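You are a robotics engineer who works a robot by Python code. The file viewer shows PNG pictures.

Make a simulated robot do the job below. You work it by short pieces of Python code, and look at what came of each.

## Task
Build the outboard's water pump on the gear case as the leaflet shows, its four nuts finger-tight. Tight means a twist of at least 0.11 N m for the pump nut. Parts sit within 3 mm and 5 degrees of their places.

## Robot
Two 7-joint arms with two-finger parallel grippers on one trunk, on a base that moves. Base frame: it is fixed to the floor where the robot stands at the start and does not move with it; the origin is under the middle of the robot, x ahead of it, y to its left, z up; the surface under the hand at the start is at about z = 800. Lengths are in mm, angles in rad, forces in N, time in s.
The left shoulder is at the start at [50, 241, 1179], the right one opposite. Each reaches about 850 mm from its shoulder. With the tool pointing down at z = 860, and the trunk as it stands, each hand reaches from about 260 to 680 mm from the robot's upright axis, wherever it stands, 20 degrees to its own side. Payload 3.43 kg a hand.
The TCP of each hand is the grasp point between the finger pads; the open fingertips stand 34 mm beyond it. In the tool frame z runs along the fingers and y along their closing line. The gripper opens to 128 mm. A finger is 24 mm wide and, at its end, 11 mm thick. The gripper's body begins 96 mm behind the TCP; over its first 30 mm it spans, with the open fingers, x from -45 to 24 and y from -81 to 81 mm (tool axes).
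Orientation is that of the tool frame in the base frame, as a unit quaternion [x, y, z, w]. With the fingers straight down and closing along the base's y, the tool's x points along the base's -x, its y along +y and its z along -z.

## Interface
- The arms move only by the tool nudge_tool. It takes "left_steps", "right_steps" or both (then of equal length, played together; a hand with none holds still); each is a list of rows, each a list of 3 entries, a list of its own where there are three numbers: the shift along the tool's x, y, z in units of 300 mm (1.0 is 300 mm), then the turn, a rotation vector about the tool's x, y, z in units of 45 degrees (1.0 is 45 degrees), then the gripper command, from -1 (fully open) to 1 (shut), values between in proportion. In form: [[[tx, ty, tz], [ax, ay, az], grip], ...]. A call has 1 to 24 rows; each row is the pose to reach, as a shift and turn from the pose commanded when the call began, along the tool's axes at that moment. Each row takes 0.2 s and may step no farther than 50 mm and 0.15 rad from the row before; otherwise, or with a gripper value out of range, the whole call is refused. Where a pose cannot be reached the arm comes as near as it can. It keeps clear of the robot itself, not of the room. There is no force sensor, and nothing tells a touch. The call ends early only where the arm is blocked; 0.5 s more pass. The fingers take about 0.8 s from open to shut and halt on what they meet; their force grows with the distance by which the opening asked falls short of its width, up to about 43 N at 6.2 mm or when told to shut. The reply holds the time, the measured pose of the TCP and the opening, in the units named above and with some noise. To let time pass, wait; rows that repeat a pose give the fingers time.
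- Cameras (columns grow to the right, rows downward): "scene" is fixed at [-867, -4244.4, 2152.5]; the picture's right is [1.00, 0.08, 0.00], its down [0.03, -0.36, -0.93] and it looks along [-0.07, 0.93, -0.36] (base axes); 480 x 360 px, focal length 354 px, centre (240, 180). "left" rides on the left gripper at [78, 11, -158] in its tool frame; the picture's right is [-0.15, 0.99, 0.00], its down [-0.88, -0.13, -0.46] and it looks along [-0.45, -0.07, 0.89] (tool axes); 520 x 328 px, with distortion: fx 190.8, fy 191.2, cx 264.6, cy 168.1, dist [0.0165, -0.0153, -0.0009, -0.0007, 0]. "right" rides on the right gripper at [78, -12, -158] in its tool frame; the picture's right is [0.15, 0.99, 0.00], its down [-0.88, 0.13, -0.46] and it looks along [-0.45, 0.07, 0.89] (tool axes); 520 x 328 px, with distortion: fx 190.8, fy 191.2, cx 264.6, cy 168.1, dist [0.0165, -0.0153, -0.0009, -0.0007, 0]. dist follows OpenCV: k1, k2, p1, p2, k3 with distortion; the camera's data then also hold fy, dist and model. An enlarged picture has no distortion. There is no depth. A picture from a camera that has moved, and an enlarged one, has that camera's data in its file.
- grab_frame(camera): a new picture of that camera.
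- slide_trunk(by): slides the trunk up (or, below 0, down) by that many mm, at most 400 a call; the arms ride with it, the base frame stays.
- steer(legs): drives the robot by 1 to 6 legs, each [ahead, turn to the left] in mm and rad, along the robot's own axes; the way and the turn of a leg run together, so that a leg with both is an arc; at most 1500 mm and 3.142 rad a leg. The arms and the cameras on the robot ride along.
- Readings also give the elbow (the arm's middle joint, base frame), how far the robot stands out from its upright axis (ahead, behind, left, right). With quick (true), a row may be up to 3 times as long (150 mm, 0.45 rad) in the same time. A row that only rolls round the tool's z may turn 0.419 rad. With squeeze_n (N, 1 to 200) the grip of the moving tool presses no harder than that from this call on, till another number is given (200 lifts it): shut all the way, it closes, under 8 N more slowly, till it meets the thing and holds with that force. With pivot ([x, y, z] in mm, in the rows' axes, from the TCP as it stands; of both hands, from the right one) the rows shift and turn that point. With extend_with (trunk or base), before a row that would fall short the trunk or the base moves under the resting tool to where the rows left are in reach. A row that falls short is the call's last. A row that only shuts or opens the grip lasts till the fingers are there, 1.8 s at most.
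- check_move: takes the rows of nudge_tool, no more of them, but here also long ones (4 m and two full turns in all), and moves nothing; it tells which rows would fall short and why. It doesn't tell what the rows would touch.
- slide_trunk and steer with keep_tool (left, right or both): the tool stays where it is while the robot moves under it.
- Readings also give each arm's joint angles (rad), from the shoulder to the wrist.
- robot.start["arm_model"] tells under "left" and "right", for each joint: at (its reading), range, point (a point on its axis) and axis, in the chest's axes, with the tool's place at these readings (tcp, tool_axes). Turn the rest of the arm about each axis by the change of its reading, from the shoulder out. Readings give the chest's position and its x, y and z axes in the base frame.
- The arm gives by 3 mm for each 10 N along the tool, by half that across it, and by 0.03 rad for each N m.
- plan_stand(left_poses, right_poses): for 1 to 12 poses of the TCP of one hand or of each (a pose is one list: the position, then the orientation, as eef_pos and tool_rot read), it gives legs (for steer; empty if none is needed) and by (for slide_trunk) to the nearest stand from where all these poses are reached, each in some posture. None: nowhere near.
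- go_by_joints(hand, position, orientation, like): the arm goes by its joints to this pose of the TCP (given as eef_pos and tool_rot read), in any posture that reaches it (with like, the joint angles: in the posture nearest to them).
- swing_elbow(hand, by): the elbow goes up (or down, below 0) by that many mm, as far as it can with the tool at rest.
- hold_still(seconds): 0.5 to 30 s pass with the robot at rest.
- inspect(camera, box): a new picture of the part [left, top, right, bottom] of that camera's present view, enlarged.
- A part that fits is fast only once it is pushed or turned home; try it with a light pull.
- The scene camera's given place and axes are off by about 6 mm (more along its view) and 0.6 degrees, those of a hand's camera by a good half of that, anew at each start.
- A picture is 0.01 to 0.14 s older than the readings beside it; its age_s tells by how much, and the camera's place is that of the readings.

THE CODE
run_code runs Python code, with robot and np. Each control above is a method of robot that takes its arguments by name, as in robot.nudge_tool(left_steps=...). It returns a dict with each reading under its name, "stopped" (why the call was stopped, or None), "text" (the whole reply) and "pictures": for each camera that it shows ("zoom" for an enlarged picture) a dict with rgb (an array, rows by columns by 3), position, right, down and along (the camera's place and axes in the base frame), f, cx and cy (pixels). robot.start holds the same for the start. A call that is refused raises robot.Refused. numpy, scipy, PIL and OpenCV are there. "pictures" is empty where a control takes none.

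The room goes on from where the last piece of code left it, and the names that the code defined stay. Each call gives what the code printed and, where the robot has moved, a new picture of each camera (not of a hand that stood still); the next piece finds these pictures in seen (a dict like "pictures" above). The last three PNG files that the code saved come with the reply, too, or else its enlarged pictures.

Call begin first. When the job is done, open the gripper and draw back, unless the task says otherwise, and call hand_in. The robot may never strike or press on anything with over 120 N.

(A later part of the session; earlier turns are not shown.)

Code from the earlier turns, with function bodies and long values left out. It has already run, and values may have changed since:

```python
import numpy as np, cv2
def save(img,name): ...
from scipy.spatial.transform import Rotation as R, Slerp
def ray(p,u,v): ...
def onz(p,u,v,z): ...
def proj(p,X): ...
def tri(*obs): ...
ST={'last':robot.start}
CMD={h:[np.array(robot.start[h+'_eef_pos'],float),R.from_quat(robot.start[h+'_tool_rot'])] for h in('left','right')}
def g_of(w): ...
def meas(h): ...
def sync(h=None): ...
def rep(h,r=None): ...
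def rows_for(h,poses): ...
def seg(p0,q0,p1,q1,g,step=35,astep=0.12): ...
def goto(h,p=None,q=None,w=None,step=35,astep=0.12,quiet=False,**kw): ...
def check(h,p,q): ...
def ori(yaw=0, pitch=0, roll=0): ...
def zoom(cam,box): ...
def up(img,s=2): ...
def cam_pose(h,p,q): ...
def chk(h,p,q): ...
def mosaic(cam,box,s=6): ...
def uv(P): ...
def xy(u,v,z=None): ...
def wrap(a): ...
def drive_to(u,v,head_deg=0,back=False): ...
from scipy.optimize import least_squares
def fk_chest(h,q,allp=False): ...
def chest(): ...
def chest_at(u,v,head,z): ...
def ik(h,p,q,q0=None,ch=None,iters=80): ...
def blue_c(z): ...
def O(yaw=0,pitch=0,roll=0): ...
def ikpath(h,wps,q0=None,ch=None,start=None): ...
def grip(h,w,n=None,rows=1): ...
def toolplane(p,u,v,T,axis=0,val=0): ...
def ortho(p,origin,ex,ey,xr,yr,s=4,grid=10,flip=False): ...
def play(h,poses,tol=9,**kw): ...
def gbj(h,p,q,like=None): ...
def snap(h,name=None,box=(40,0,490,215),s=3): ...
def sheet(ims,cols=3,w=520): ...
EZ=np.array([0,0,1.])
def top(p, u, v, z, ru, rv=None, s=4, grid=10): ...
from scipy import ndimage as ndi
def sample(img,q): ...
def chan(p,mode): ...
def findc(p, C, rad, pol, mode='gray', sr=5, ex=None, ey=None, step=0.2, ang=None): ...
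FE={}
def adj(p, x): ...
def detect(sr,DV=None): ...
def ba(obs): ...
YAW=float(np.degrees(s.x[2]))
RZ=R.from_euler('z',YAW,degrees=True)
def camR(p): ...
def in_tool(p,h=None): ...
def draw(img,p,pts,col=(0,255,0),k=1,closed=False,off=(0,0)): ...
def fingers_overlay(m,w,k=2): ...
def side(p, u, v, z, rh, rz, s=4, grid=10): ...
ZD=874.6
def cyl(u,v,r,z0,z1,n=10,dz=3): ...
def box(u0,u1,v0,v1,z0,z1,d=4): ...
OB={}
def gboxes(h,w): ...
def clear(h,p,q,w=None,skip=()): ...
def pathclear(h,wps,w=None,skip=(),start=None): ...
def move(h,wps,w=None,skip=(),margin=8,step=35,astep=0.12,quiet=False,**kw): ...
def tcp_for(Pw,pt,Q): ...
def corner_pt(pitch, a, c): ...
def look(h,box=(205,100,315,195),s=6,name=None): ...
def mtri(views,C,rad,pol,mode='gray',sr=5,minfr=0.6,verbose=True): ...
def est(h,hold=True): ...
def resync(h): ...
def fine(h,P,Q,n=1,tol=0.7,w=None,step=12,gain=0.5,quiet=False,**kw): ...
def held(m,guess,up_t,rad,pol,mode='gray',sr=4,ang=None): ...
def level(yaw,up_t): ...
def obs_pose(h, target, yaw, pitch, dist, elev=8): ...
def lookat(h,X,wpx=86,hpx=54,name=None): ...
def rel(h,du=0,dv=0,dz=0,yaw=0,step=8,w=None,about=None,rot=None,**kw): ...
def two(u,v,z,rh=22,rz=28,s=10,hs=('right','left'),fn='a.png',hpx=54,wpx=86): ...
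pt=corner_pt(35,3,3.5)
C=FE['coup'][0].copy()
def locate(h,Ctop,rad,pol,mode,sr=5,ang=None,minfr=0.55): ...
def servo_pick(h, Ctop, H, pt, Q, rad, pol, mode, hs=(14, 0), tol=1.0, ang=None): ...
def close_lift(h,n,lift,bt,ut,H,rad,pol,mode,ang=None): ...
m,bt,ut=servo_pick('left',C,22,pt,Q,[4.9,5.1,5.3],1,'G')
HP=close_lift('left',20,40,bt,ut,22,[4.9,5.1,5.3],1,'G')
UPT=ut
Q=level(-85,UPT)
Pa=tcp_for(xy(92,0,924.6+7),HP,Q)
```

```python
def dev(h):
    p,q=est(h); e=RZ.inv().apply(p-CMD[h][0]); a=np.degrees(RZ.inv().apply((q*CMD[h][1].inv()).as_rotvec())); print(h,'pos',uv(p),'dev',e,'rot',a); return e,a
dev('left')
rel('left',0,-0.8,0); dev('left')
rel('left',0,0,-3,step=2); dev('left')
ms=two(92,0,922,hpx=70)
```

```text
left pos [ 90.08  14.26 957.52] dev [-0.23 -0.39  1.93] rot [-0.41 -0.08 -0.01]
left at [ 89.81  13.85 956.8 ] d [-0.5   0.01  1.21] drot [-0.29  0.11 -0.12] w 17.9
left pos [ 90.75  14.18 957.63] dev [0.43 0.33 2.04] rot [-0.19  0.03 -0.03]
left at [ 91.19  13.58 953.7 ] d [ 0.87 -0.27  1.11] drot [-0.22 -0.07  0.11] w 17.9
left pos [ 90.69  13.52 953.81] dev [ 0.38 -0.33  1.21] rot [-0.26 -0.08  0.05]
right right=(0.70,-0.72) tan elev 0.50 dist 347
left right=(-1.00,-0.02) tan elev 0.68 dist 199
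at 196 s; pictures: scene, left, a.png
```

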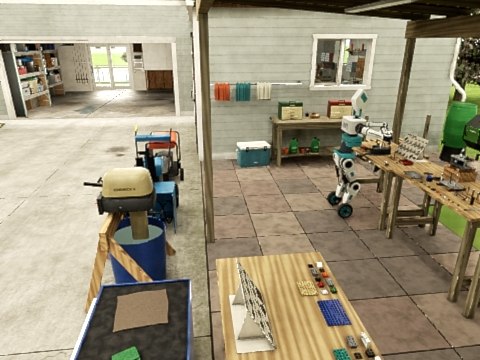

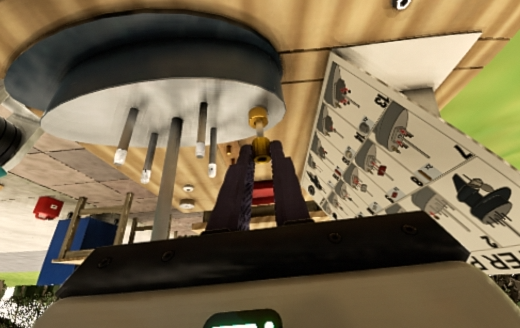

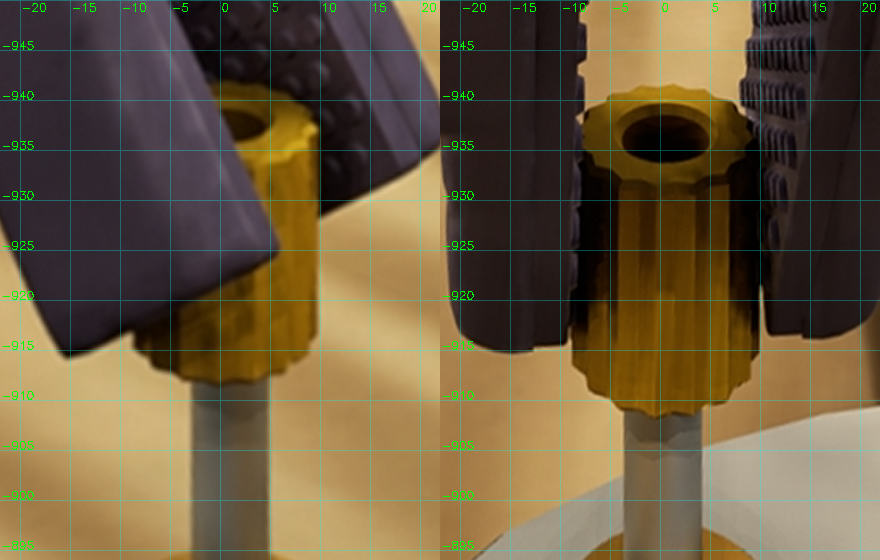

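```python
def descend(h,total,step=5,lim=4,lat=0.0):
    done=0
    while done<total-1e-6:
        s=min(step,total-done); goto(h,CMD[h][0]+[0,0,-s],step=3,quiet=True); done+=s
        p,q=est(h); e=RZ.inv().apply(p-CMD[h][0]); a=np.degrees(RZ.inv().apply((q*CMD[h][1].inv()).as_rotvec()))
        print(' down %.1f z %.1f dev'%(done,p[2]),e.round(1),a.round(1))
        if e[2]>lim: print(' lagging: stop'); return False
        if lat: goto(h,CMD[h][0]+RZ.apply([e[0]*lat,e[1]*lat,0]),quiet=True)
    return True
descend('left',29,6)
ms=two(92,0,900,hpx=70)
```

```text
down 6.0 z 947.4 dev [-0.8  0.5  0.8] [-0.4 -0.2  0.2]
 down 12.0 z 941.1 dev [-0.2  0.7  0.5] [-0.3 -0.   0.1]
 down 18.0 z 934.8 dev [-0.5  0.2  0.2] [-0.1 -0.   0.1]
 down 24.0 z 929.0 dev [ 0.4 -0.3  0.4] [-0.2 -0.1  0.1]
 down 29.0 z 928.3 dev [ 0.5 -0.3  4.7] [-0.4 -0.1  0.1]
 lagging: stop
right right=(0.70,-0.72) tan elev 0.57 dist 359
left right=(-1.00,-0.02) tan elev 0.65 dist 196
at 203 s; pictures: scene, left, a.png
```

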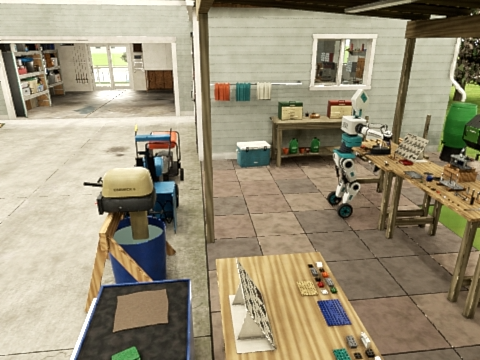

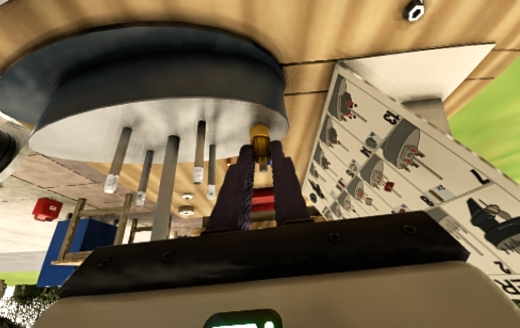

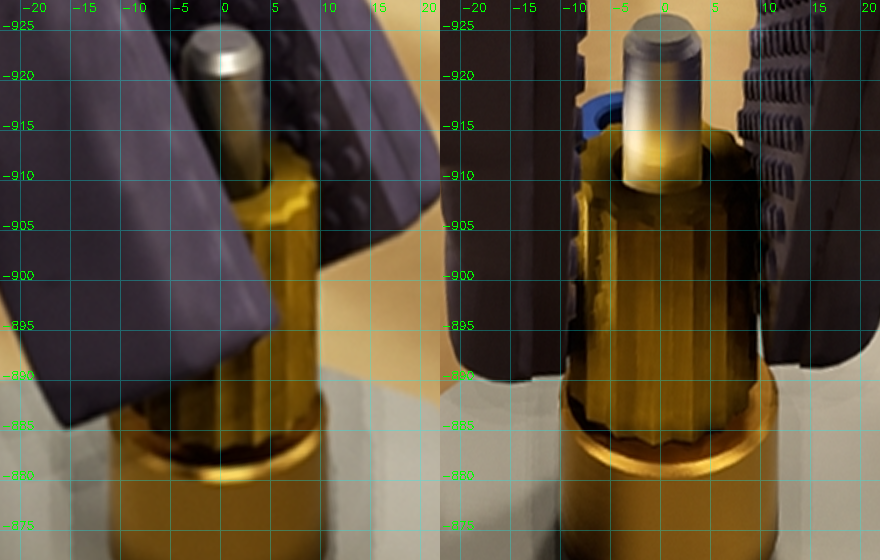

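```python
rel('left',0,0,3.5); grip('left',34); rel('left',0,12,70,step=20)
OB['coupOn']=cyl(92,0,9.3,ZD+14,ZD+36)
move('left',[(xy(60,200,1020),O(-45,30))])
Q=O(0,30); pt=corner_pt(30,3,-5)
for n in('green','red','wear','base'):
    C=FE[n][0]; P=tcp_for(C,pt,Q)
    for dz in(0,50):
        print(n,dz,ikpath('left',[(P+[0,0,dz],Q)]),[ikpath('left',[(P+[0,0,z2],Q)],ch=chest_at(-540,-8,-1,1178))[0][3].round(2) for z2 in(0,100,200)])
for z in(880,1090):
    P=tcp_for(xy(0,0,z),pt,Q); print(z,ikpath('left',[(P,Q)]),ikpath('left',[(P,Q)],ch=chest_at(-540,-8,-1,1178)))
```

```text
left at [ 91.29  14.07 928.2 ] d [0.97 0.22 1.11] drot [-0.45  0.02  0.07] w 17.9
left at [ 92.24  26.32 997.9 ] d [1.92 0.47 0.81] drot [ 0.03 -0.19  0.06] w 34.3
left at [  64.55  201.31 1020.4 ] d [4.55 1.31 0.4 ] drot [ 0.04 -0.04  0.1 ] w 34.3 clear [(33.1, 'sFL', 'f-'), (49.8, 'rod', 'f-')]
green 0 (array([ 0.87,  1.82, -1.54,  2.3 ,  0.69, -0.6 ,  1.  ]), np.float64(0.0), array([-447.58,  538.74, 1227.6 ])) [np.float64(2.13), np.float64(2.22), np.float64(2.18)]
green 50 (array([ 0.96,  1.93, -1.46,  2.37,  0.96, -0.69,  0.8 ]), np.float64(0.0), array([-475.57,  531.99, 1242.55])) [np.float64(2.13), np.float64(2.22), np.float64(2.18)]
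red 0 (array([ 0.79,  1.62, -1.48,  2.48,  0.46, -0.93,  1.31]), np.float64(0.0), array([-398.49,  542.72, 1187.34])) [np.float64(2.3), np.float64(2.39), np.float64(2.36)]
red 50 (array([ 0.62,  1.71, -1.1 ,  2.49,  0.77, -0.92,  1.14]), np.float64(17.1), array([-410.01,  542.06, 1214.15])) [np.float64(2.3), np.float64(2.39), np.float64(2.36)]
wear 0 (array([ 0.47,  1.24, -1.1 ,  2.49,  0.42, -1.32,  1.32]), np.float64(17.3), array([-341.81,  517.29, 1087.94])) [np.float64(2.36), np.float64(2.47), np.float64(2.43)]
wear 50 (array([ 0.49,  1.19, -0.84,  2.49,  0.69, -1.47,  1.18]), np.float64(37.3), array([-332.16,  512.71, 1082.53])) [np.float64(2.36), np.float64(2.47), np.float64(2.43)]
base 0 (array([ 0.88,  0.84, -1.47,  2.49,  0.43, -1.69,  1.57]), np.float64(2.8), array([-234.04,  444.75, 1050.  ])) [np.float64(2.31), np.float64(2.39), np.float64(2.33)]
base 50 (array([ 0.97,  0.77, -1.32,  2.49,  0.65, -1.82,  1.54]), np.float64(18.9), array([-209.81,  428.2 , 1059.29])) [np.float64(2.31), np.float64(2.39), np.float64(2.33)]
880 (array([ 1.2 ,  0.31, -1.45,  1.95,  0.71, -1.71,  1.55]), np.float64(0.0), array([-129.17,  298.87, 1081.78])) (array([ 1.27,  0.28, -1.43,  1.71,  0.78, -1.58,  1.39]), np.float64(0.0), array([-193.71,  292.38, 1091.17]))
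1090 (array([ 1.69,  0.26, -1.24,  1.88,  1.25, -1.89,  1.53]), np.float64(0.0), array([-109.75,  285.39, 1231.81])) (array([ 1.7 ,  0.23, -1.26,  1.61,  1.19, -1.8 ,  1.3 ]), np.float64(0.0), array([-182.12,  278.11, 1224.34]))
at 207 s; pictures: scene, left
```

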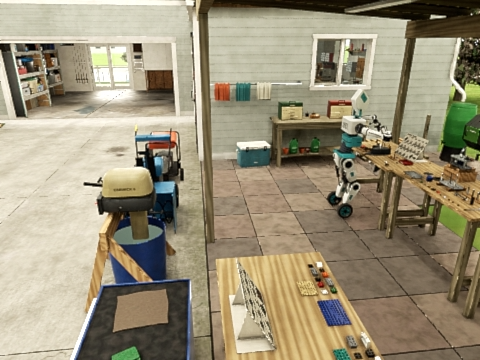

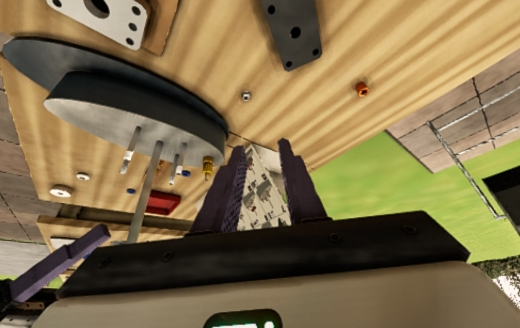

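```python
move('right',[(xy(0,-190,1030),O(70,45))])
def steer(legs):
    b0=np.array(ST['last']['robot x, y, heading']); r=robot.steer(legs=legs); ST['last']=r; b=r['robot x, y, heading']
    for h in('left','right'): resync(h)
    print('stop',r['stopped'],'base uv',uv(b[:2]),'head',np.degrees(b[2])-YAW)
steer([[-100,0]])
C=FE['green'][0].copy(); P=tcp_for(C+[0,0,25],pt,Q)
move('left',[(P+[0,0,100],Q),(P,Q)],w=72)
m=look('left',(190,70,335,195)); save(np.hstack([fingers_overlay(m,m['w'],1)[:700],top(m,*uv(C),58,45,s=6.04)[:700]]),'a.png')
```

```text
right at [  -1.46 -189.26 1028.3 ] d [-1.46  0.74 -1.7 ] drot [-0.04  0.04  0.21] w 99.8 clear [(45.4, 'shaft', 'f+'), (77.9, 'sNR', 'f+')]
stop None base uv [-573.19   -5.21] head -1.7183630064246493
left at [-121.78  413.66  873.3 ] d [-3.08  0.95 -1.57] drot [-0.17 -0.04 -0.21] w 71.7 clear [(21.1, 'green', 'f+'), (24.5, 'red', 'f-')]
at 214 s; pictures: scene, right, left, a.png
```

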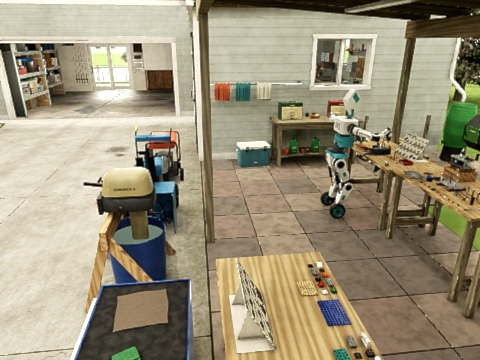

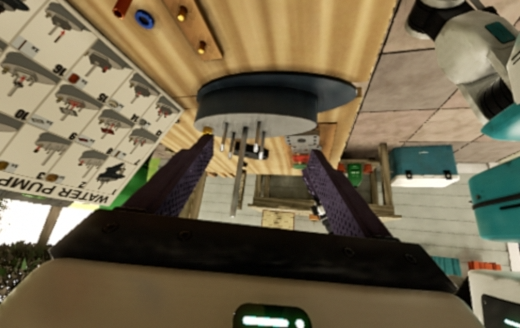

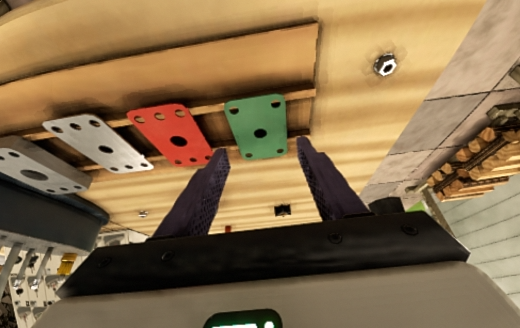

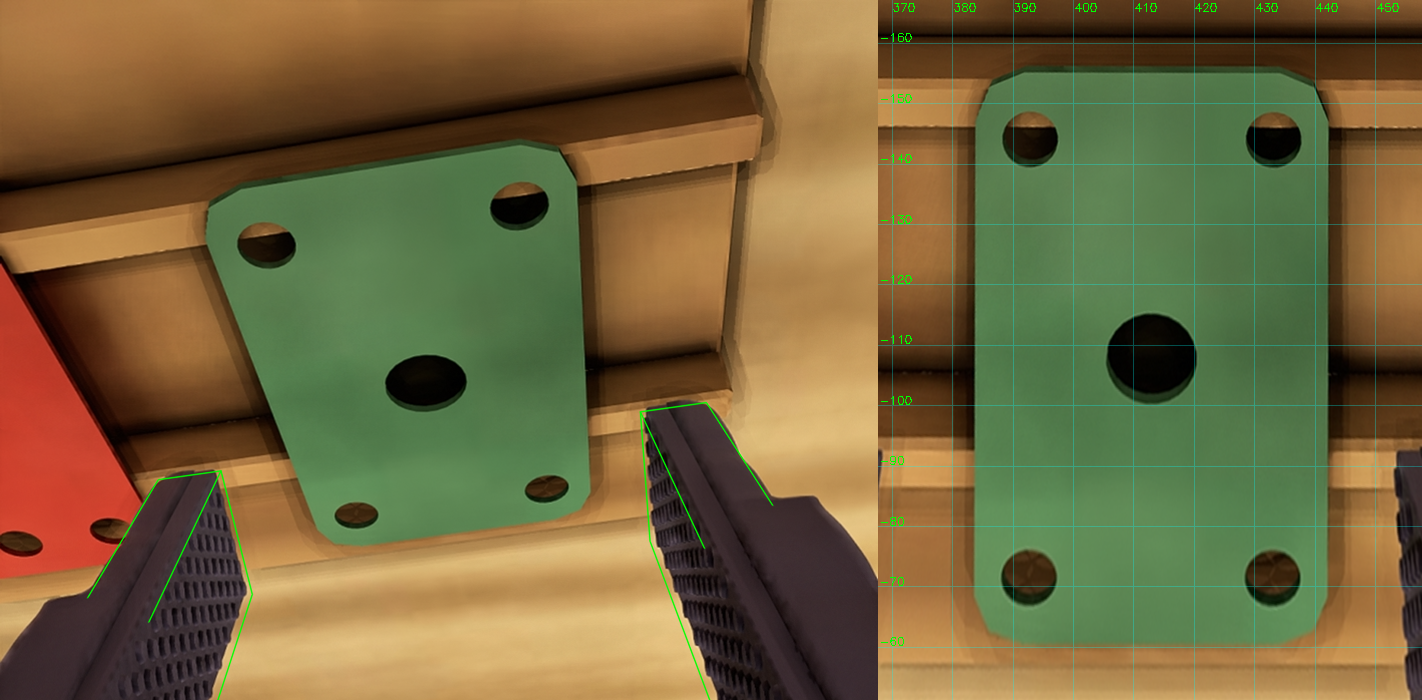

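```python
def findhole(p,C,r,ex,ey,sr=3,thr=22,step=0.12,out=False,ang=None):
    C=np.array(C,float); E=sr+r+4; xs=np.arange(-E,E+1e-6,step); X,Y=np.meshgrid(xs,xs)
    q=proj(p,C+X.reshape(-1,1)*ex+Y.reshape(-1,1)*ey).reshape(X.shape+(2,)).astype(np.float32)
    H,W=p['rgb'].shape[:2]; c=q[len(xs)//2,len(xs)//2]
    if not(8<c[0]<W-8 and 8<c[1]<H-8): return None
    im=cv2.GaussianBlur(cv2.remap(p['rgb'],q[...,0],q[...,1],cv2.INTER_LINEAR).astype(np.float32),(0,0),1.0)
    x=y=0.; th=np.linspace(0,2*np.pi,120,endpoint=False) if ang is None else np.radians(np.linspace(*ang,120)); n=int((r+1)/step)+1
    kx=np.zeros((2*n+1,2*n+1));ky=kx.copy()
    for t in th:
        xx=n+r*np.cos(t)/step;yy=n+r*np.sin(t)/step;i=int(yy);j=int(xx);a=yy-i;b=xx-j
        for di,dj,w in((0,0,(1-a)*(1-b)),(1,0,a*(1-b)),(0,1,(1-a)*b),(1,1,a*b)): kx[i+di,j+dj]+=w*np.cos(t);ky[i+di,j+dj]+=w*np.sin(t)
    for it in range(2):
        D=np.hypot(X-x,Y-y); ring=((D>r-2.5)&(D<r-0.8)) if out else ((D>r+1)&(D<r+3)); col=np.median(im[ring],0)
        F=np.clip(np.linalg.norm(im-col,axis=2)/thr-0.4,0,1); F=cv2.GaussianBlur(F,(0,0),1.5)
        gy,gx=np.gradient(F,step); S=(1 if out else -1)*(cv2.filter2D(gx,-1,kx)+cv2.filter2D(gy,-1,ky))/len(th); S=cv2.GaussianBlur(S,(0,0),1.2)
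        S2=np.where(np.hypot(X,Y)<=sr,S,-1e9); i,j=np.unravel_index(S2.argmax(),S.shape)
        x=xs[j]+step*np.clip(0.5*(S[i,j-1]-S[i,j+1])/(S[i,j-1]-2*S[i,j]+S[i,j+1]-1e-9),-1,1); y=xs[i]+step*np.clip(0.5*(S[i-1,j]-S[i+1,j])/(S[i-1,j]-2*S[i,j]+S[i+1,j]-1e-9),-1,1)
    qq=np.stack([(x+r*np.cos(th)+E)/step,(y+r*np.sin(th)+E)/step],1); a,b=sample(gx,qq),sample(gy,qq)
    fr=np.mean((1 if out else -1)*(a*np.cos(th)+b*np.sin(th))>0.25)
    return C+x*ex+y*ey,float(S[i,j]),float(fr)
H4=[(-36,-20,4.6),(-36,20,4.6),(36,-20,4.6),(36,20,4.6)]; H2=[(-36,0,4.6),(36,0,4.6)]
HOLES={'green':H4+[(0,0,7.4)],'red':H4+H2+[(0,0,8.9)],'wear':H4+H2+[(0,0,6.8)],'base':H4+H2+[(0,0,12.6)],'hous':H4+[(0,0,7.0),(-64,0,9.0)]}
def plate_pose(p,holes,t,q,sr=4,thr=22,prior=None,verbose=True):
    # t,q: guess of the top face's centre and axes, in p's frame
    t=np.array(t,float)
    for it in range(2):
        ob=[]
        for (a,b,r) in holes:
            f=findhole(p,t+q.apply([a,b,0]),r,q.apply([1,0,0]),q.apply([0,1,0]),sr if it==0 else 1.5,thr)
            if f and f[2]>0.6: ob.append(([a,b,0],proj(p,f[0]),f[2]))
        if len(ob)<4: print('only',len(ob),'holes'); return None
        M=np.array([o[0] for o in ob],float); px=np.array([o[1] for o in ob])
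        def fn(x):
            e=(proj(p,t+x[:3]+(R.from_rotvec(x[3:])*q).apply(M))-px).ravel()
            return e
        s=least_squares(fn,np.zeros(6),loss='soft_l1',f_scale=0.7,x_scale=[1,1,1,.02,.02,.02]); t=t+s.x[:3]; q=R.from_rotvec(s.x[3:])*q
    if verbose: print('  holes',len(ob),'rms px %.2f'%np.sqrt(np.mean(s.fun**2)))
    return t,q
def show_pose(t,q): return '%s rot %s'%(uv(t),np.degrees((RZ.inv()*q).as_rotvec()))
t,q=plate_pose(m,HOLES['green'],C,RZ); print(show_pose(t,q))
def plate_in_tool(h,name,t,q,box=(200,85,325,190),**kw):
    m=look(h,box); r=plate_pose(in_tool(m),HOLES[name],t,q,**kw); return m,r
def to_tool(T,t,q): return T[1].inv().apply(t-T[0]),T[1].inv()*q
print(to_tool(m['T'],t,q)[0],pt)
```

```text
holes 5 rms px 0.11
[-108.98  413.01  820.58] rot [-0.03  0.   -0.14]
[16.21 -0.04 53.13] [ 6.9   0.   31.17]
at 214 s; pictures: none, as the robot has not moved
```

```python
def servo_plate(h,name,t,q,pt,qrel,hs=(0,),tol=0.9,**kw):
    # t,q: plate in the tool frame now; pt,qrel: wanted
    for k,dz in enumerate(list(hs)+[0,0,None]):
        P,Qc=CMD[h]; Pw=P+Qc.apply(t); Qw=Qc*q; Qn=Qw*qrel.inv(); Pn=Pw-Qn.apply(pt)
        e=Pw-(P+Qc.apply(pt)); ea=np.degrees((Qn*Qc.inv()).as_rotvec()); print(' to go',RZ.inv().apply(e),RZ.inv().apply(ea))
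        if dz is None or (k>=len(hs) and np.linalg.norm(e)<tol*1.3 and np.linalg.norm(ea)<0.6): break
        goto(h,Pn+[0,0,dz],Qn,step=8,quiet=True)
        m,r=plate_in_tool(h,name,np.array(pt)+Qn.inv().apply([0,0,-dz]),qrel,sr=5,**kw); t,q=r
    return t,q
def tilt_rel(q,qrel): return np.degrees((qrel.inv()*q).as_rotvec())
qrel=O(0,30).inv()*RZ; pt=corner_pt(30,3.5,-5.5)
t,q=servo_plate('left','green',*to_tool(m['T'],t,q),pt,qrel,hs=(10,0))
print(grip('left',0,15,rows=2))
m,(t1,q1)=plate_in_tool('left','green',t,q); print(t1,tilt_rel(q1,qrel))
rel('left',0,0,25,step=6)
m,(t1,q1)=plate_in_tool('left','green',t1,q1); print(t1,tilt_rel(q1,qrel))
save(m['rgb'],'a.png')
```

```text
to go [  2.42  -0.04 -24.17] [0.05 0.04 0.22]
  holes 5 rms px 0.09
 to go [-0.66  0.8  -9.21] [ 0.14  0.09 -0.24]
  holes 5 rms px 0.11
 to go [-1.46  0.57 -0.81] [-0.38  0.12 -0.22]
  holes 5 rms px 0.10
 to go [-0.49 -0.57 -0.79] [0.14 0.04 0.28]
57.4
  holes 5 rms px 0.10
[ 6.97  0.   31.13] [ 0.39 -0.03  0.22]
left at [-118.27  414.37  873.3 ] d [-0.    0.2  -2.42] drot [ 0.06 -0.3  -0.08] w 57.4
  holes 5 rms px 0.06
[ 6.98  0.01 31.1 ] [ 0.39 -0.02  0.21]
at 222 s; pictures: scene, left, a.png
```

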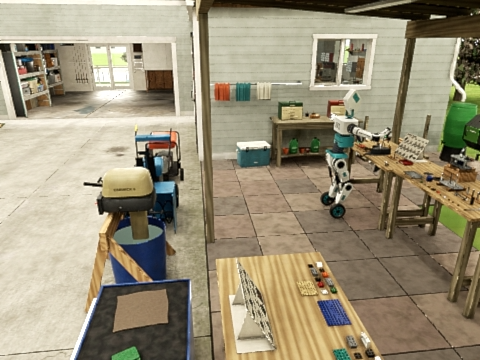

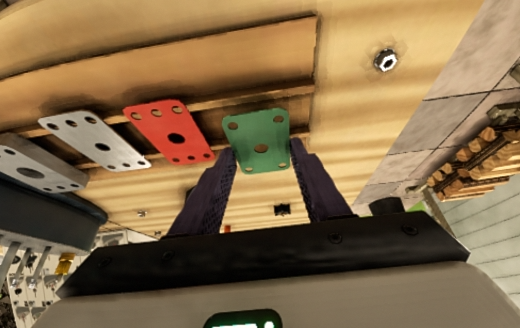

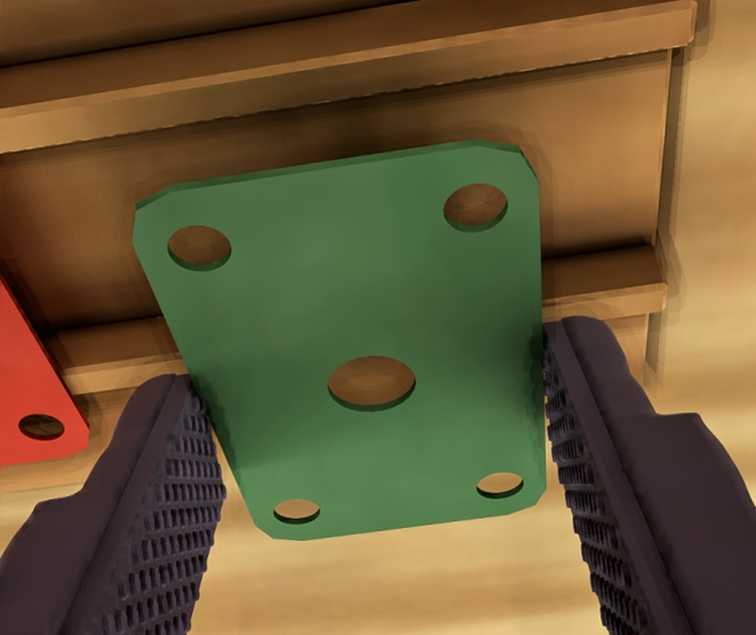

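```python
def vedge(m,u,v,r,z0,z1,sr=2.5):
    C=xy(u,v,0); d=C-m['position']; d[2]=0; D=np.linalg.norm(d); d/=D; ex=np.cross(d,EZ); st=0.05
    xs=np.arange(-(r+sr+1),r+sr+1+1e-6,st); zs=np.linspace(z0,z1,40); X,Z=np.meshgrid(xs,zs)
    q=proj(m,C+X.reshape(-1,1)*ex+Z.reshape(-1,1)*EZ).reshape(X.shape+(2,)).astype(np.float32); H,W=m['rgb'].shape[:2]
    ok=((q[...,0]>2)&(q[...,0]<W-3)&(q[...,1]>2)&(q[...,1]<H-3)).all(1)
    if ok.sum()<8: return None
    im=np.stack([ndi.map_coordinates(m['rgb'][...,c].astype(np.float32),[q[ok][...,1],q[ok][...,0]],order=1) for c in range(3)],-1)
    g=np.linalg.norm(ndi.gaussian_filter1d(im,2.5,axis=1,order=1),axis=2)/st; g=np.sqrt(g).mean(0)
    best=None
    for rr in np.arange(r-0.15,r+0.16,0.05):
        os_=np.arange(-sr,sr,0.02); a=np.interp(os_-rr,xs,g); b=np.interp(os_+rr,xs,g); S=np.sqrt(a*b); i=S.argmax()
        if best is None or S[i]>best[1]: best=(os_[i],S[i],rr)
    return dict(off=best[0],score=best[1],r=best[2],ex=ex,C=C,D=D)
POSTS={'shaft':(0,0,6.0),'sNR':(-36,-20,3.95),'sNL':(-36,20,3.95),'sFR':(36,-20,3.95),'sFL':(36,20,3.95),'rod':(92,0,3.95)}
def case_fix(m,spec,verbose=True,sr=2.5):
    # spec: {post:(z0,z1)}; returns the picture with its camera shifted to agree with the posts' edges
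    ms=[]
    for n,(z0,z1) in spec.items():
        e=vedge(m,*POSTS[n],z0,z1,sr)
        if e and e['score']>3.5: ms.append((n,e))
    def fn(x):
        out=[]
        for n,e in ms:
            P=e['C']+e['off']*e['ex']; o=m['position']*[1,1,0]; P=o+R.from_rotvec([0,0,x[2]]).apply(P-o)+[x[0],x[1],0]; out.append((P-e['C'])@e['ex']/0.07)
        return np.r_[out,x[0]/1.0,x[1]/1.0,x[2]/0.0025]
    s=least_squares(fn,np.zeros(3),loss='soft_l1',f_scale=2,x_scale=[1,1,.003]); x=s.x; Rr=R.from_rotvec([0,0,x[2]]); o=dict(m); sh=np.array([x[0],x[1],0])
    o.update(position=m['position']+sh,right=Rr.apply(m['right']),down=Rr.apply(m['down']),along=Rr.apply(m['along']))
    o['T']=(o['position']+Rr.apply(m['T'][0]-m['position']),Rr*m['T'][1])
    if verbose: print('  fix',RZ.inv().apply(sh),'%.2f deg'%np.degrees(x[2]),[(n,round(e['off'],2),round(e['r'],2),round(float(e['score']),1),round(r_*.07,2)) for (n,e),r_ in zip(ms,s.fun)].__repr__().replace('np.float64',''))
    return o
def plate_goal(z,t,q,yaw=0):
    Qn=RZ*R.from_euler('z',yaw,degrees=True)*q.inv(); return xy(0,0,z)-Qn.apply(t),Qn
del OB['green']; TP,QP=t1,q1
Po,Qo=obs_pose('right',xy(0,0,1000),90,58,340,10); print(uv(Po)); move('right',[(Po,Qo)],w=128)
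Pa,Qa=plate_goal(1078,TP,QP); p0=uv(CMD['left'][0])
move('left',[(xy(-60,400,1000),Qa),(xy(-15,200,1150),Qa),(Pa+[0,0,15],Qa)],step=30)
fine('left',Pa,Qa,n=2)
m=look('left',(200,50,325,190)); TP,QP=plate_pose(in_tool(m),HOLES['green'],TP,QP)
mf=case_fix(m,{'shaft':(990,1030),'sNR':(885,920),'sNL':(885,920),'sFR':(885,920),'sFL':(885,920)})
print('plate',show_pose(mf['T'][0]+mf['T'][1].apply(TP),mf['T'][1]*QP))
mo=lookat('right',xy(0,0,1070)); save(sheet([m['rgb'],side(mo,0,0,1068,55,30,7,5)],2,600),'a.png')
```

```text
[  -0.   -143.92 1111.67]
right at [   0.23 -142.67 1114.5 ] d [0.23 1.25 2.83] drot [-0.15  0.13  0.39] w 127.9 clear [(122.7, 'tube', 'f-'), (125.4, 'shaft', 'f-')]
left at [  -9.24   -0.66 1121.9 ] d [ 0.24 -0.89 -1.53] drot [ 0.01 -0.04 -0.06] w 57.4 clear [(23.0, 'shaft', 'f-'), (36.3, 'rails', 'f+')]
fine left err [ 0.83 -0.5  -0.44] [ 0.29  0.18 -0.12]
  holes 5 rms px 0.23
  fix [-0.02  0.47  0.  ] 0.16 deg [('shaft', (0.84), (6.0), 12.1, (-0.04)), ('sFR', (1.0), (3.8), 15.2, (0.02)), ('sFL', (1.0), (3.8), 11.4, (0.02))]
plate [   0.5     0.63 1077.65] rot [0.12 0.21 0.05]
at 232 s; pictures: scene, right, left, a.png
```

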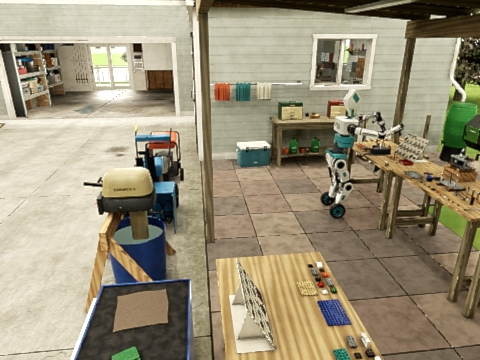

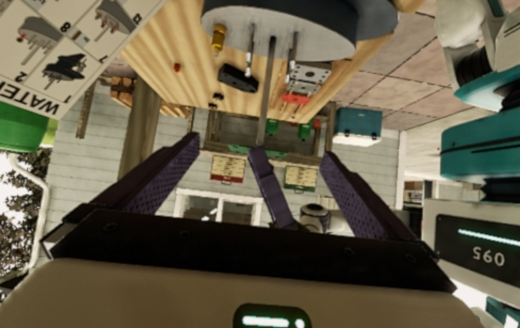

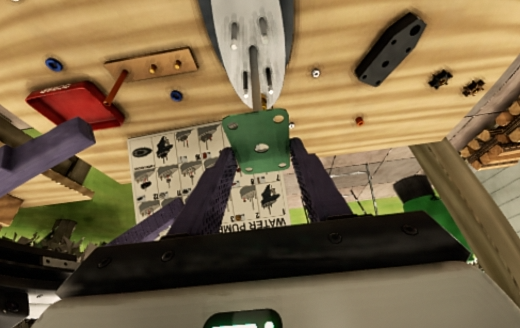

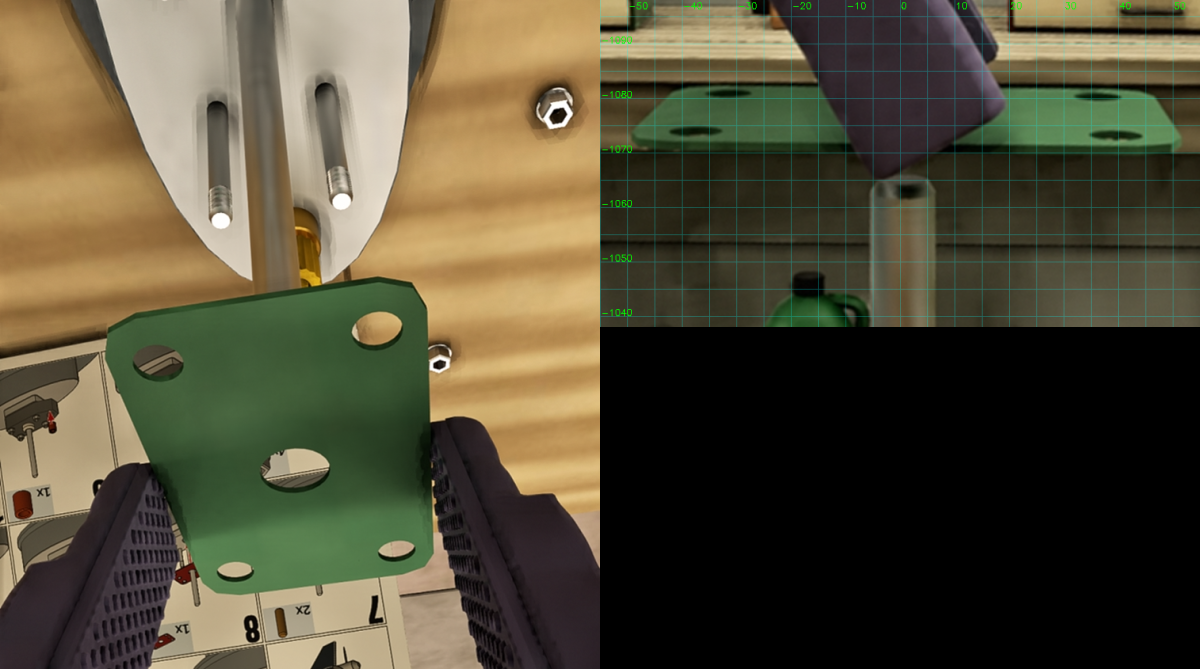

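```python
def spec_for(z,low):
    s={}
    if z-48>low+8: s['shaft']=(max(low+6,z-95),z-48)
    if z<1000:
        hi=min(922,z-24)
        if hi>low+7: s['sNR']=s['sNL']=(low+5,hi)
        if z>945: pass
    else:
        s['sFR']=s['sFL']=(low+8,920)
    if z<1030: s['shaft']=(z+14,z+50) if 'shaft' not in s else s['shaft']
    return s
def plate_meas(h,name,z,low,box=(205,60,320,200),thr=22):
    global TP,QP
    m=look(h,box); r=plate_pose(in_tool(m),HOLES[name],TP,QP,sr=3,thr=thr)
    if r is not None:
        print('  slip',r[0]-TP,tilt_rel(r[1],QP)); TP,QP=r
    mf=case_fix(m,spec_for(z,low)); Pw=mf['T'][0]+mf['T'][1].apply(TP); Qw=mf['T'][1]*QP
    print(' plate',show_pose(Pw,Qw)); return mf,Pw,Qw
def plate_to(h,Pw,Qw,z,gain=1.0,step=10,du=0,dv=0):
    P,Qc=CMD[h]; dR=R.from_rotvec((RZ*Qw.inv()).as_rotvec()*gain); c=P+Qc.apply(TP); e=xy(du,dv,z)-Pw; e[:2]*=gain
    Qn=dR*Qc; goto(h,c+e-Qn.apply(TP),Qn,step=step,quiet=True)
rel('left',-0.9,-0.6,-7); rel('left',0,0,-16,step=4)
mf,Pw,Qw=plate_meas('left','green',1055,ZD)
if abs(Pw[2]-1055)<3 and np.degrees((Qw*RZ.inv()).magnitude())<1.5:
    plate_to('left',Pw,Qw,949,step=12)
    mf,Pw,Qw=plate_meas('left','green',949,ZD)
mo=lookat('right',xy(0,0,940)); save(sheet([mf['rgb'],side(mo,0,0,935,55,45,7,5)],2,600),'a.png')
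```

```text
left at [ -11.91    0.29 1101.  ] d [-1.94  0.91 -0.21] drot [ 0.14  0.09 -0.06] w 57.4
left at [ -10.85   -0.02 1084.5 ] d [-0.88  0.59 -0.71] drot [ 0.25  0.08 -0.03] w 57.4
  holes 4 rms px 0.03
  slip [ 0.03 -0.   -0.02] [ 0.1  -0.03 -0.01]
  fix [ 0.16 -0.6   0.  ] 0.04 deg [('shaft', (-0.5), (5.95), 13.2, (-0.03)), ('sFR', (-0.4), (3.8), 15.9, (0.02)), ('sFL', (-0.46), (3.8), 11.9, (0.01))]
 plate [  -1.26   -0.22 1056.28] rot [ 0.29  0.27 -0.06]
  holes 4 rms px 0.02
  slip [ 0.1   0.02 -0.22] [ 0.06  0.   -0.04]
  fix [ 1.12 -0.74  0.  ] 0.04 deg [('shaft', (-0.5), (6.05), 8.2, (0.02)), ('sNR', (-0.3), (3.8), 13.7, (0.0)), ('sNL', (-0.74), (3.85), 11.7, (-0.03))]
 plate [  0.9    0.11 949.24] rot [ 0.   -0.11 -0.03]
at 238 s; pictures: scene, left, a.png
```

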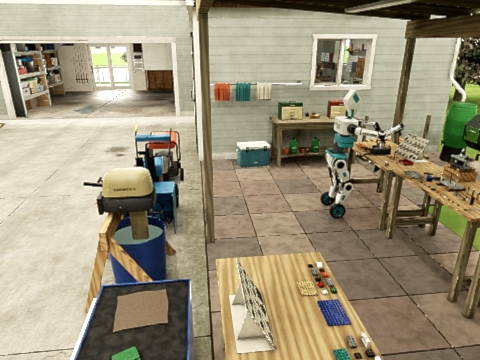

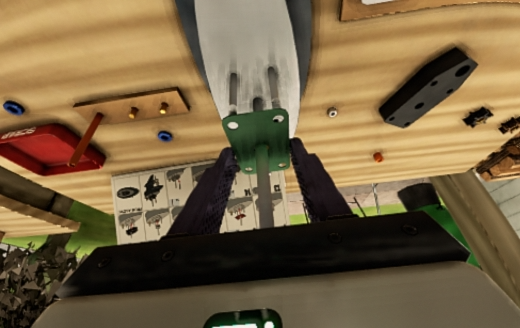

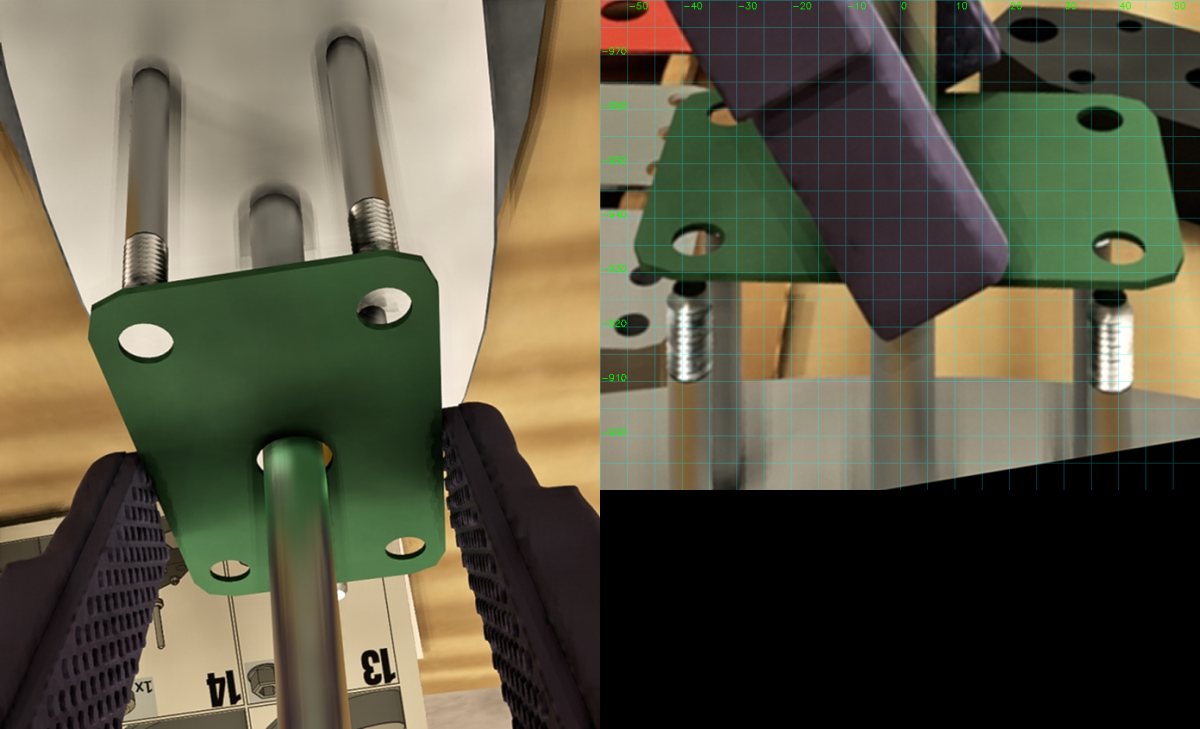

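```python
BU=-0.55
def plate_align(h,name,z,low,tol=0.55,n=4,**kw):
    global mf,Pw,Qw
    for i in range(n):
        plate_to(h,Pw,Qw,z,du=BU,gain=0.9); mf,Pw,Qw=plate_meas(h,name,z,low,**kw); e=uv(Pw)[:2]-[BU,0]; a=np.degrees((RZ.inv()*Qw).as_rotvec())
        if np.linalg.norm(e)<tol and abs(a[2])<0.5 and np.linalg.norm(a[:2])<0.8: return True
    return False
ok=plate_align('left','green',945,ZD); print(ok)
if ok:
    plate_to('left',Pw,Qw,935,du=BU,gain=0.5,step=3); mf,Pw,Qw=plate_meas('left','green',935,ZD)
mo=lookat('right',xy(0,0,940)); save(sheet([mf['rgb'],side(mo,0,0,935,55,45,7,5)],2,500),'a.png')
```

```text
holes 4 rms px 0.04
  slip [-0.05 -0.02  0.07] [-0.07  0.01  0.03]
  fix [0.39 0.07 0.  ] 0.16 deg [('shaft', (0.6), (6.0), 6.4, (0.06)), ('sNR', (0.5), (3.8), 12.6, (-0.02)), ('sNL', (0.34), (3.8), 11.5, (-0.04))]
 plate [ -0.11  -0.62 944.71] rot [-0.22 -0.09 -0.04]
  holes 4 rms px 0.08
  slip [-0.02  0.    0.05] [-0.02  0.01 -0.01]
  fix [0.2  0.48 0.  ] 0.07 deg [('shaft', (0.7), (6.0), 5.8, (0.02)), ('sNR', (0.66), (3.8), 13.4, (-0.0)), ('sNL', (0.6), (3.8), 11.9, (-0.01))]
 plate [ -0.91   0.47 944.16] rot [-0.15 -0.16 -0.05]
  holes 4 rms px 0.07
  slip [ 0.02  0.   -0.04] [ 0.01  0.02 -0.  ]
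  fix [0.17 0.43 0.  ] 0.12 deg [('shaft', (0.8), (6.0), 5.8, (0.04)), ('sNR', (0.7), (3.8), 12.8, (-0.01)), ('sNL', (0.64), (3.8), 11.9, (-0.02))]
 plate [ -0.98   0.45 944.3 ] rot [-0.15 -0.14 -0.  ]
  holes 5 rms px 1.78
  slip [ 0.   -0.02  0.03] [0.12 0.   0.01]
  fix [0.07 0.59 0.  ] 0.13 deg [('shaft', (1.0), (6.0), 5.9, (0.04)), ('sNR', (0.86), (3.8), 12.2, (-0.02)), ('sNL', (0.84), (3.8), 11.8, (-0.02))]
 plate [ -0.79  -0.38 945.38] rot [ 0.53  0.36 -0.04]
True
only 1 holes
  fix [2.04 0.18 0.  ] 0.03 deg [('sNR', (0.8), (3.8), 10.6, (0.02)), ('sNL', (0.1), (3.85), 11.0, (-0.02))]
 plate [ -0.9   -0.6  936.46] rot [-0.08 -0.17 -0.01]
at 243 s; pictures: scene, left, a.png
```

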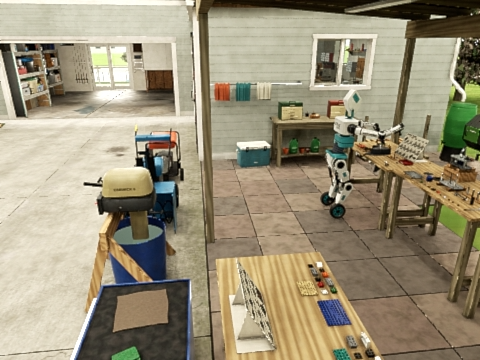

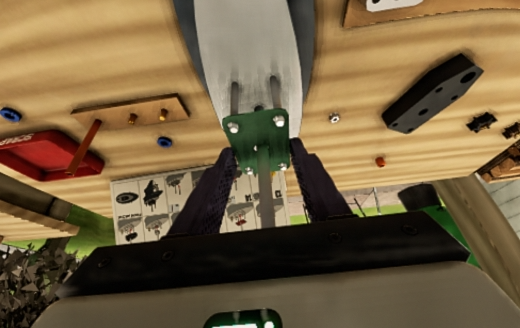

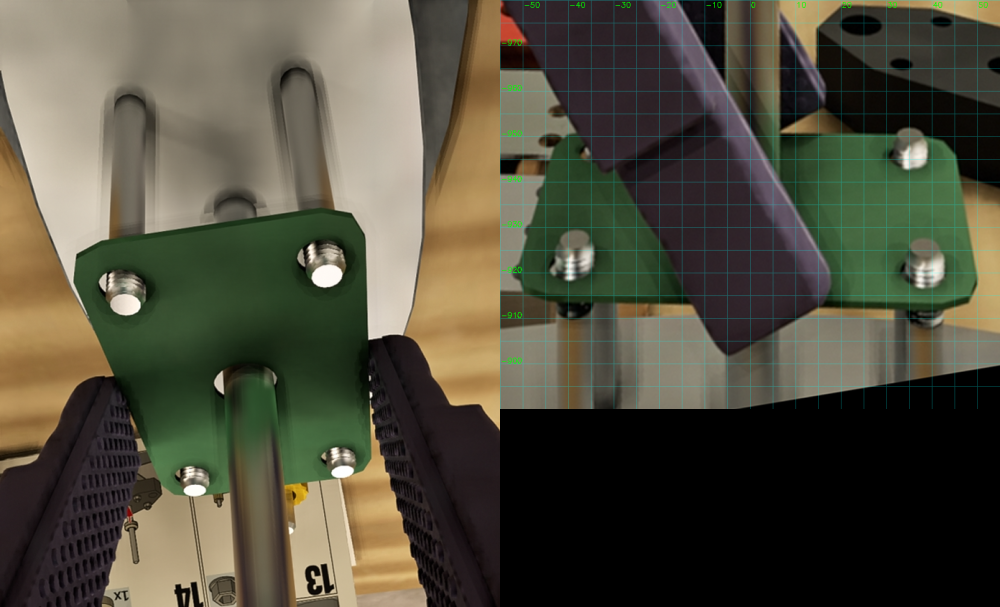

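```python
rel('left',0.3,0.4,-25,step=5)
ok=descend('left',29,10,lim=3)
print(clear('left',*CMD['left'],w=72))
mo=lookat('right',xy(0,0,885)); a=side(mo,0,0,890,55,40,7,5)
if ok:
    grip('left',72); rel('left',-30,0,55,step=15)
mo=lookat('right',xy(0,0,885)); save(sheet([a,side(mo,0,0,890,55,40,7,5)],2,600),'a.png')
```

```text
left at [-10.47   1.33 940.1 ] d [-1.2   1.49 -0.03] drot [-0.06 -0.24 -0.2 ] w 57.4
 down 10.0 z 930.5 dev [-0.5  0.4  0.4] [-0.1 -0.2 -0.2]
 down 20.0 z 920.2 dev [-1.   0.6  0. ] [-0.  -0.2 -0.2]
 down 29.0 z 911.5 dev [-1.7 -0.8  0.4] [-0.1 -0.2 -0.2]
[(1.3, 'case', 'f+'), (12.1, 'sNR', 'f-root'), (12.2, 'sNL', 'f+root'), (12.6, 'shaft', 'side')]
left at [-39.79   1.15 965.1 ] d [-0.52  1.31 -1.03] drot [ 0.01 -0.28  0.42] w 72.3
at 253 s; pictures: scene, left, a.png
```

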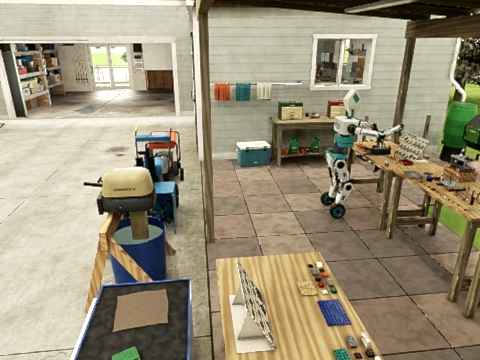

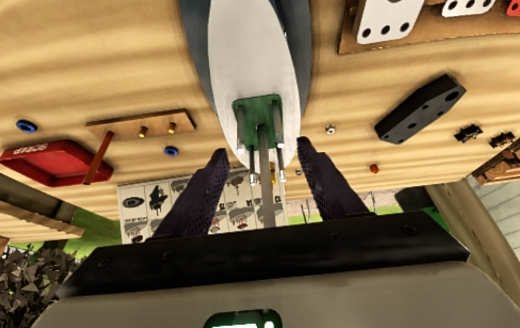

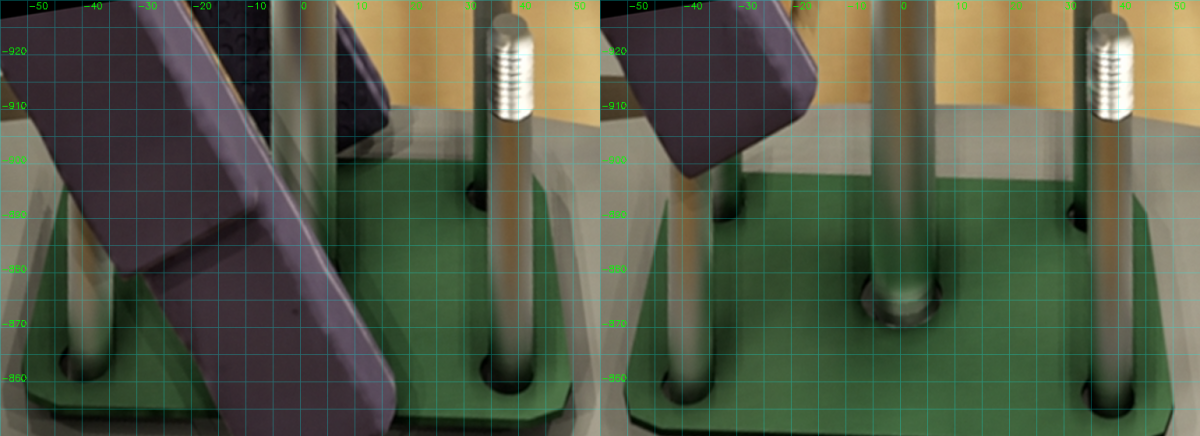

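```python
def pick_plate(name,a,c,force,w=72,hover=28,lift=25,yaw=0,pre=None,thr=22):
    global TP,QP
    Q=O(yaw,30); C=FE[name if name!='hous' else 'h0'][0].copy(); pt=corner_pt(30,a,c); P=tcp_for(C+[0,0,hover],pt,Q)
    move('left',(pre or [])+[(P+[0,0,90],Q),(P,Q)],w=w)
    m=look('left',(195,70,330,190)); qw=RZ*R.from_euler('z',yaw,degrees=True); t,q=plate_pose(m,HOLES[name],C,qw,sr=5,thr=thr); print(show_pose(t,q))
    qrel=Q.inv()*qw
    t,q=servo_plate('left',name,*to_tool(m['T'],t,q),pt,qrel,hs=(-c+4,0),thr=thr)
    print('w',grip('left',0,force,rows=2))
    m,(t1,q1)=plate_in_tool('left',name,t,q,thr=thr); print(t1,tilt_rel(q1,qrel))
    rel('left',0,0,lift,step=6)
    m,(t1,q1)=plate_in_tool('left',name,t1,q1,thr=thr); print(t1,tilt_rel(q1,qrel))
    TP,QP=t1,q1; OB.pop(name,None); save(m['rgb'],'a.png')
pick_plate('base',6,-13,35,hover=32,pre=[(xy(-80,0,1040),CMD['left'][1]),(xy(-100,146,1030),O(0,30))])
```

```text
left at [-123.3   146.43  885.2 ] d [-0.34  0.15 -3.49] drot [0.1  0.16 0.21] w 72.3 clear [(12.4, 'sNL', 'f+'), (13.1, 'sNR', 'f-')]
  holes 7 rms px 0.16
[-111.04  144.52  834.35] rot [-0.06 -0.03 -0.09]
 to go [  0.79   0.52 -29.34] [-0.03 -0.12 -0.22]
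  holes 7 rms px 0.12
 to go [  0.59  -0.31 -17.33] [-0.04  0.03 -0.18]
  holes 7 rms px 0.09
 to go [-0.55  0.96 -1.79] [-0.02 -0.05  0.29]
  holes 7 rms px 0.08
 to go [ 0.64  0.25 -0.36] [ 0.03 -0.02 -0.22]
w 57.8
  holes 7 rms px 0.25
[ 0.08  0.01 26.11] [ 0.07  0.07 -0.01]
left at [-122.84  148.18  880.7 ] d [-0.67  0.66 -1.5 ] drot [0.06 0.2  0.29] w 57.8
  holes 7 rms px 0.25
[ 0.13  0.04 25.98] [0.06 0.11 0.  ]
at 264 s; pictures: scene, left, a.png
```

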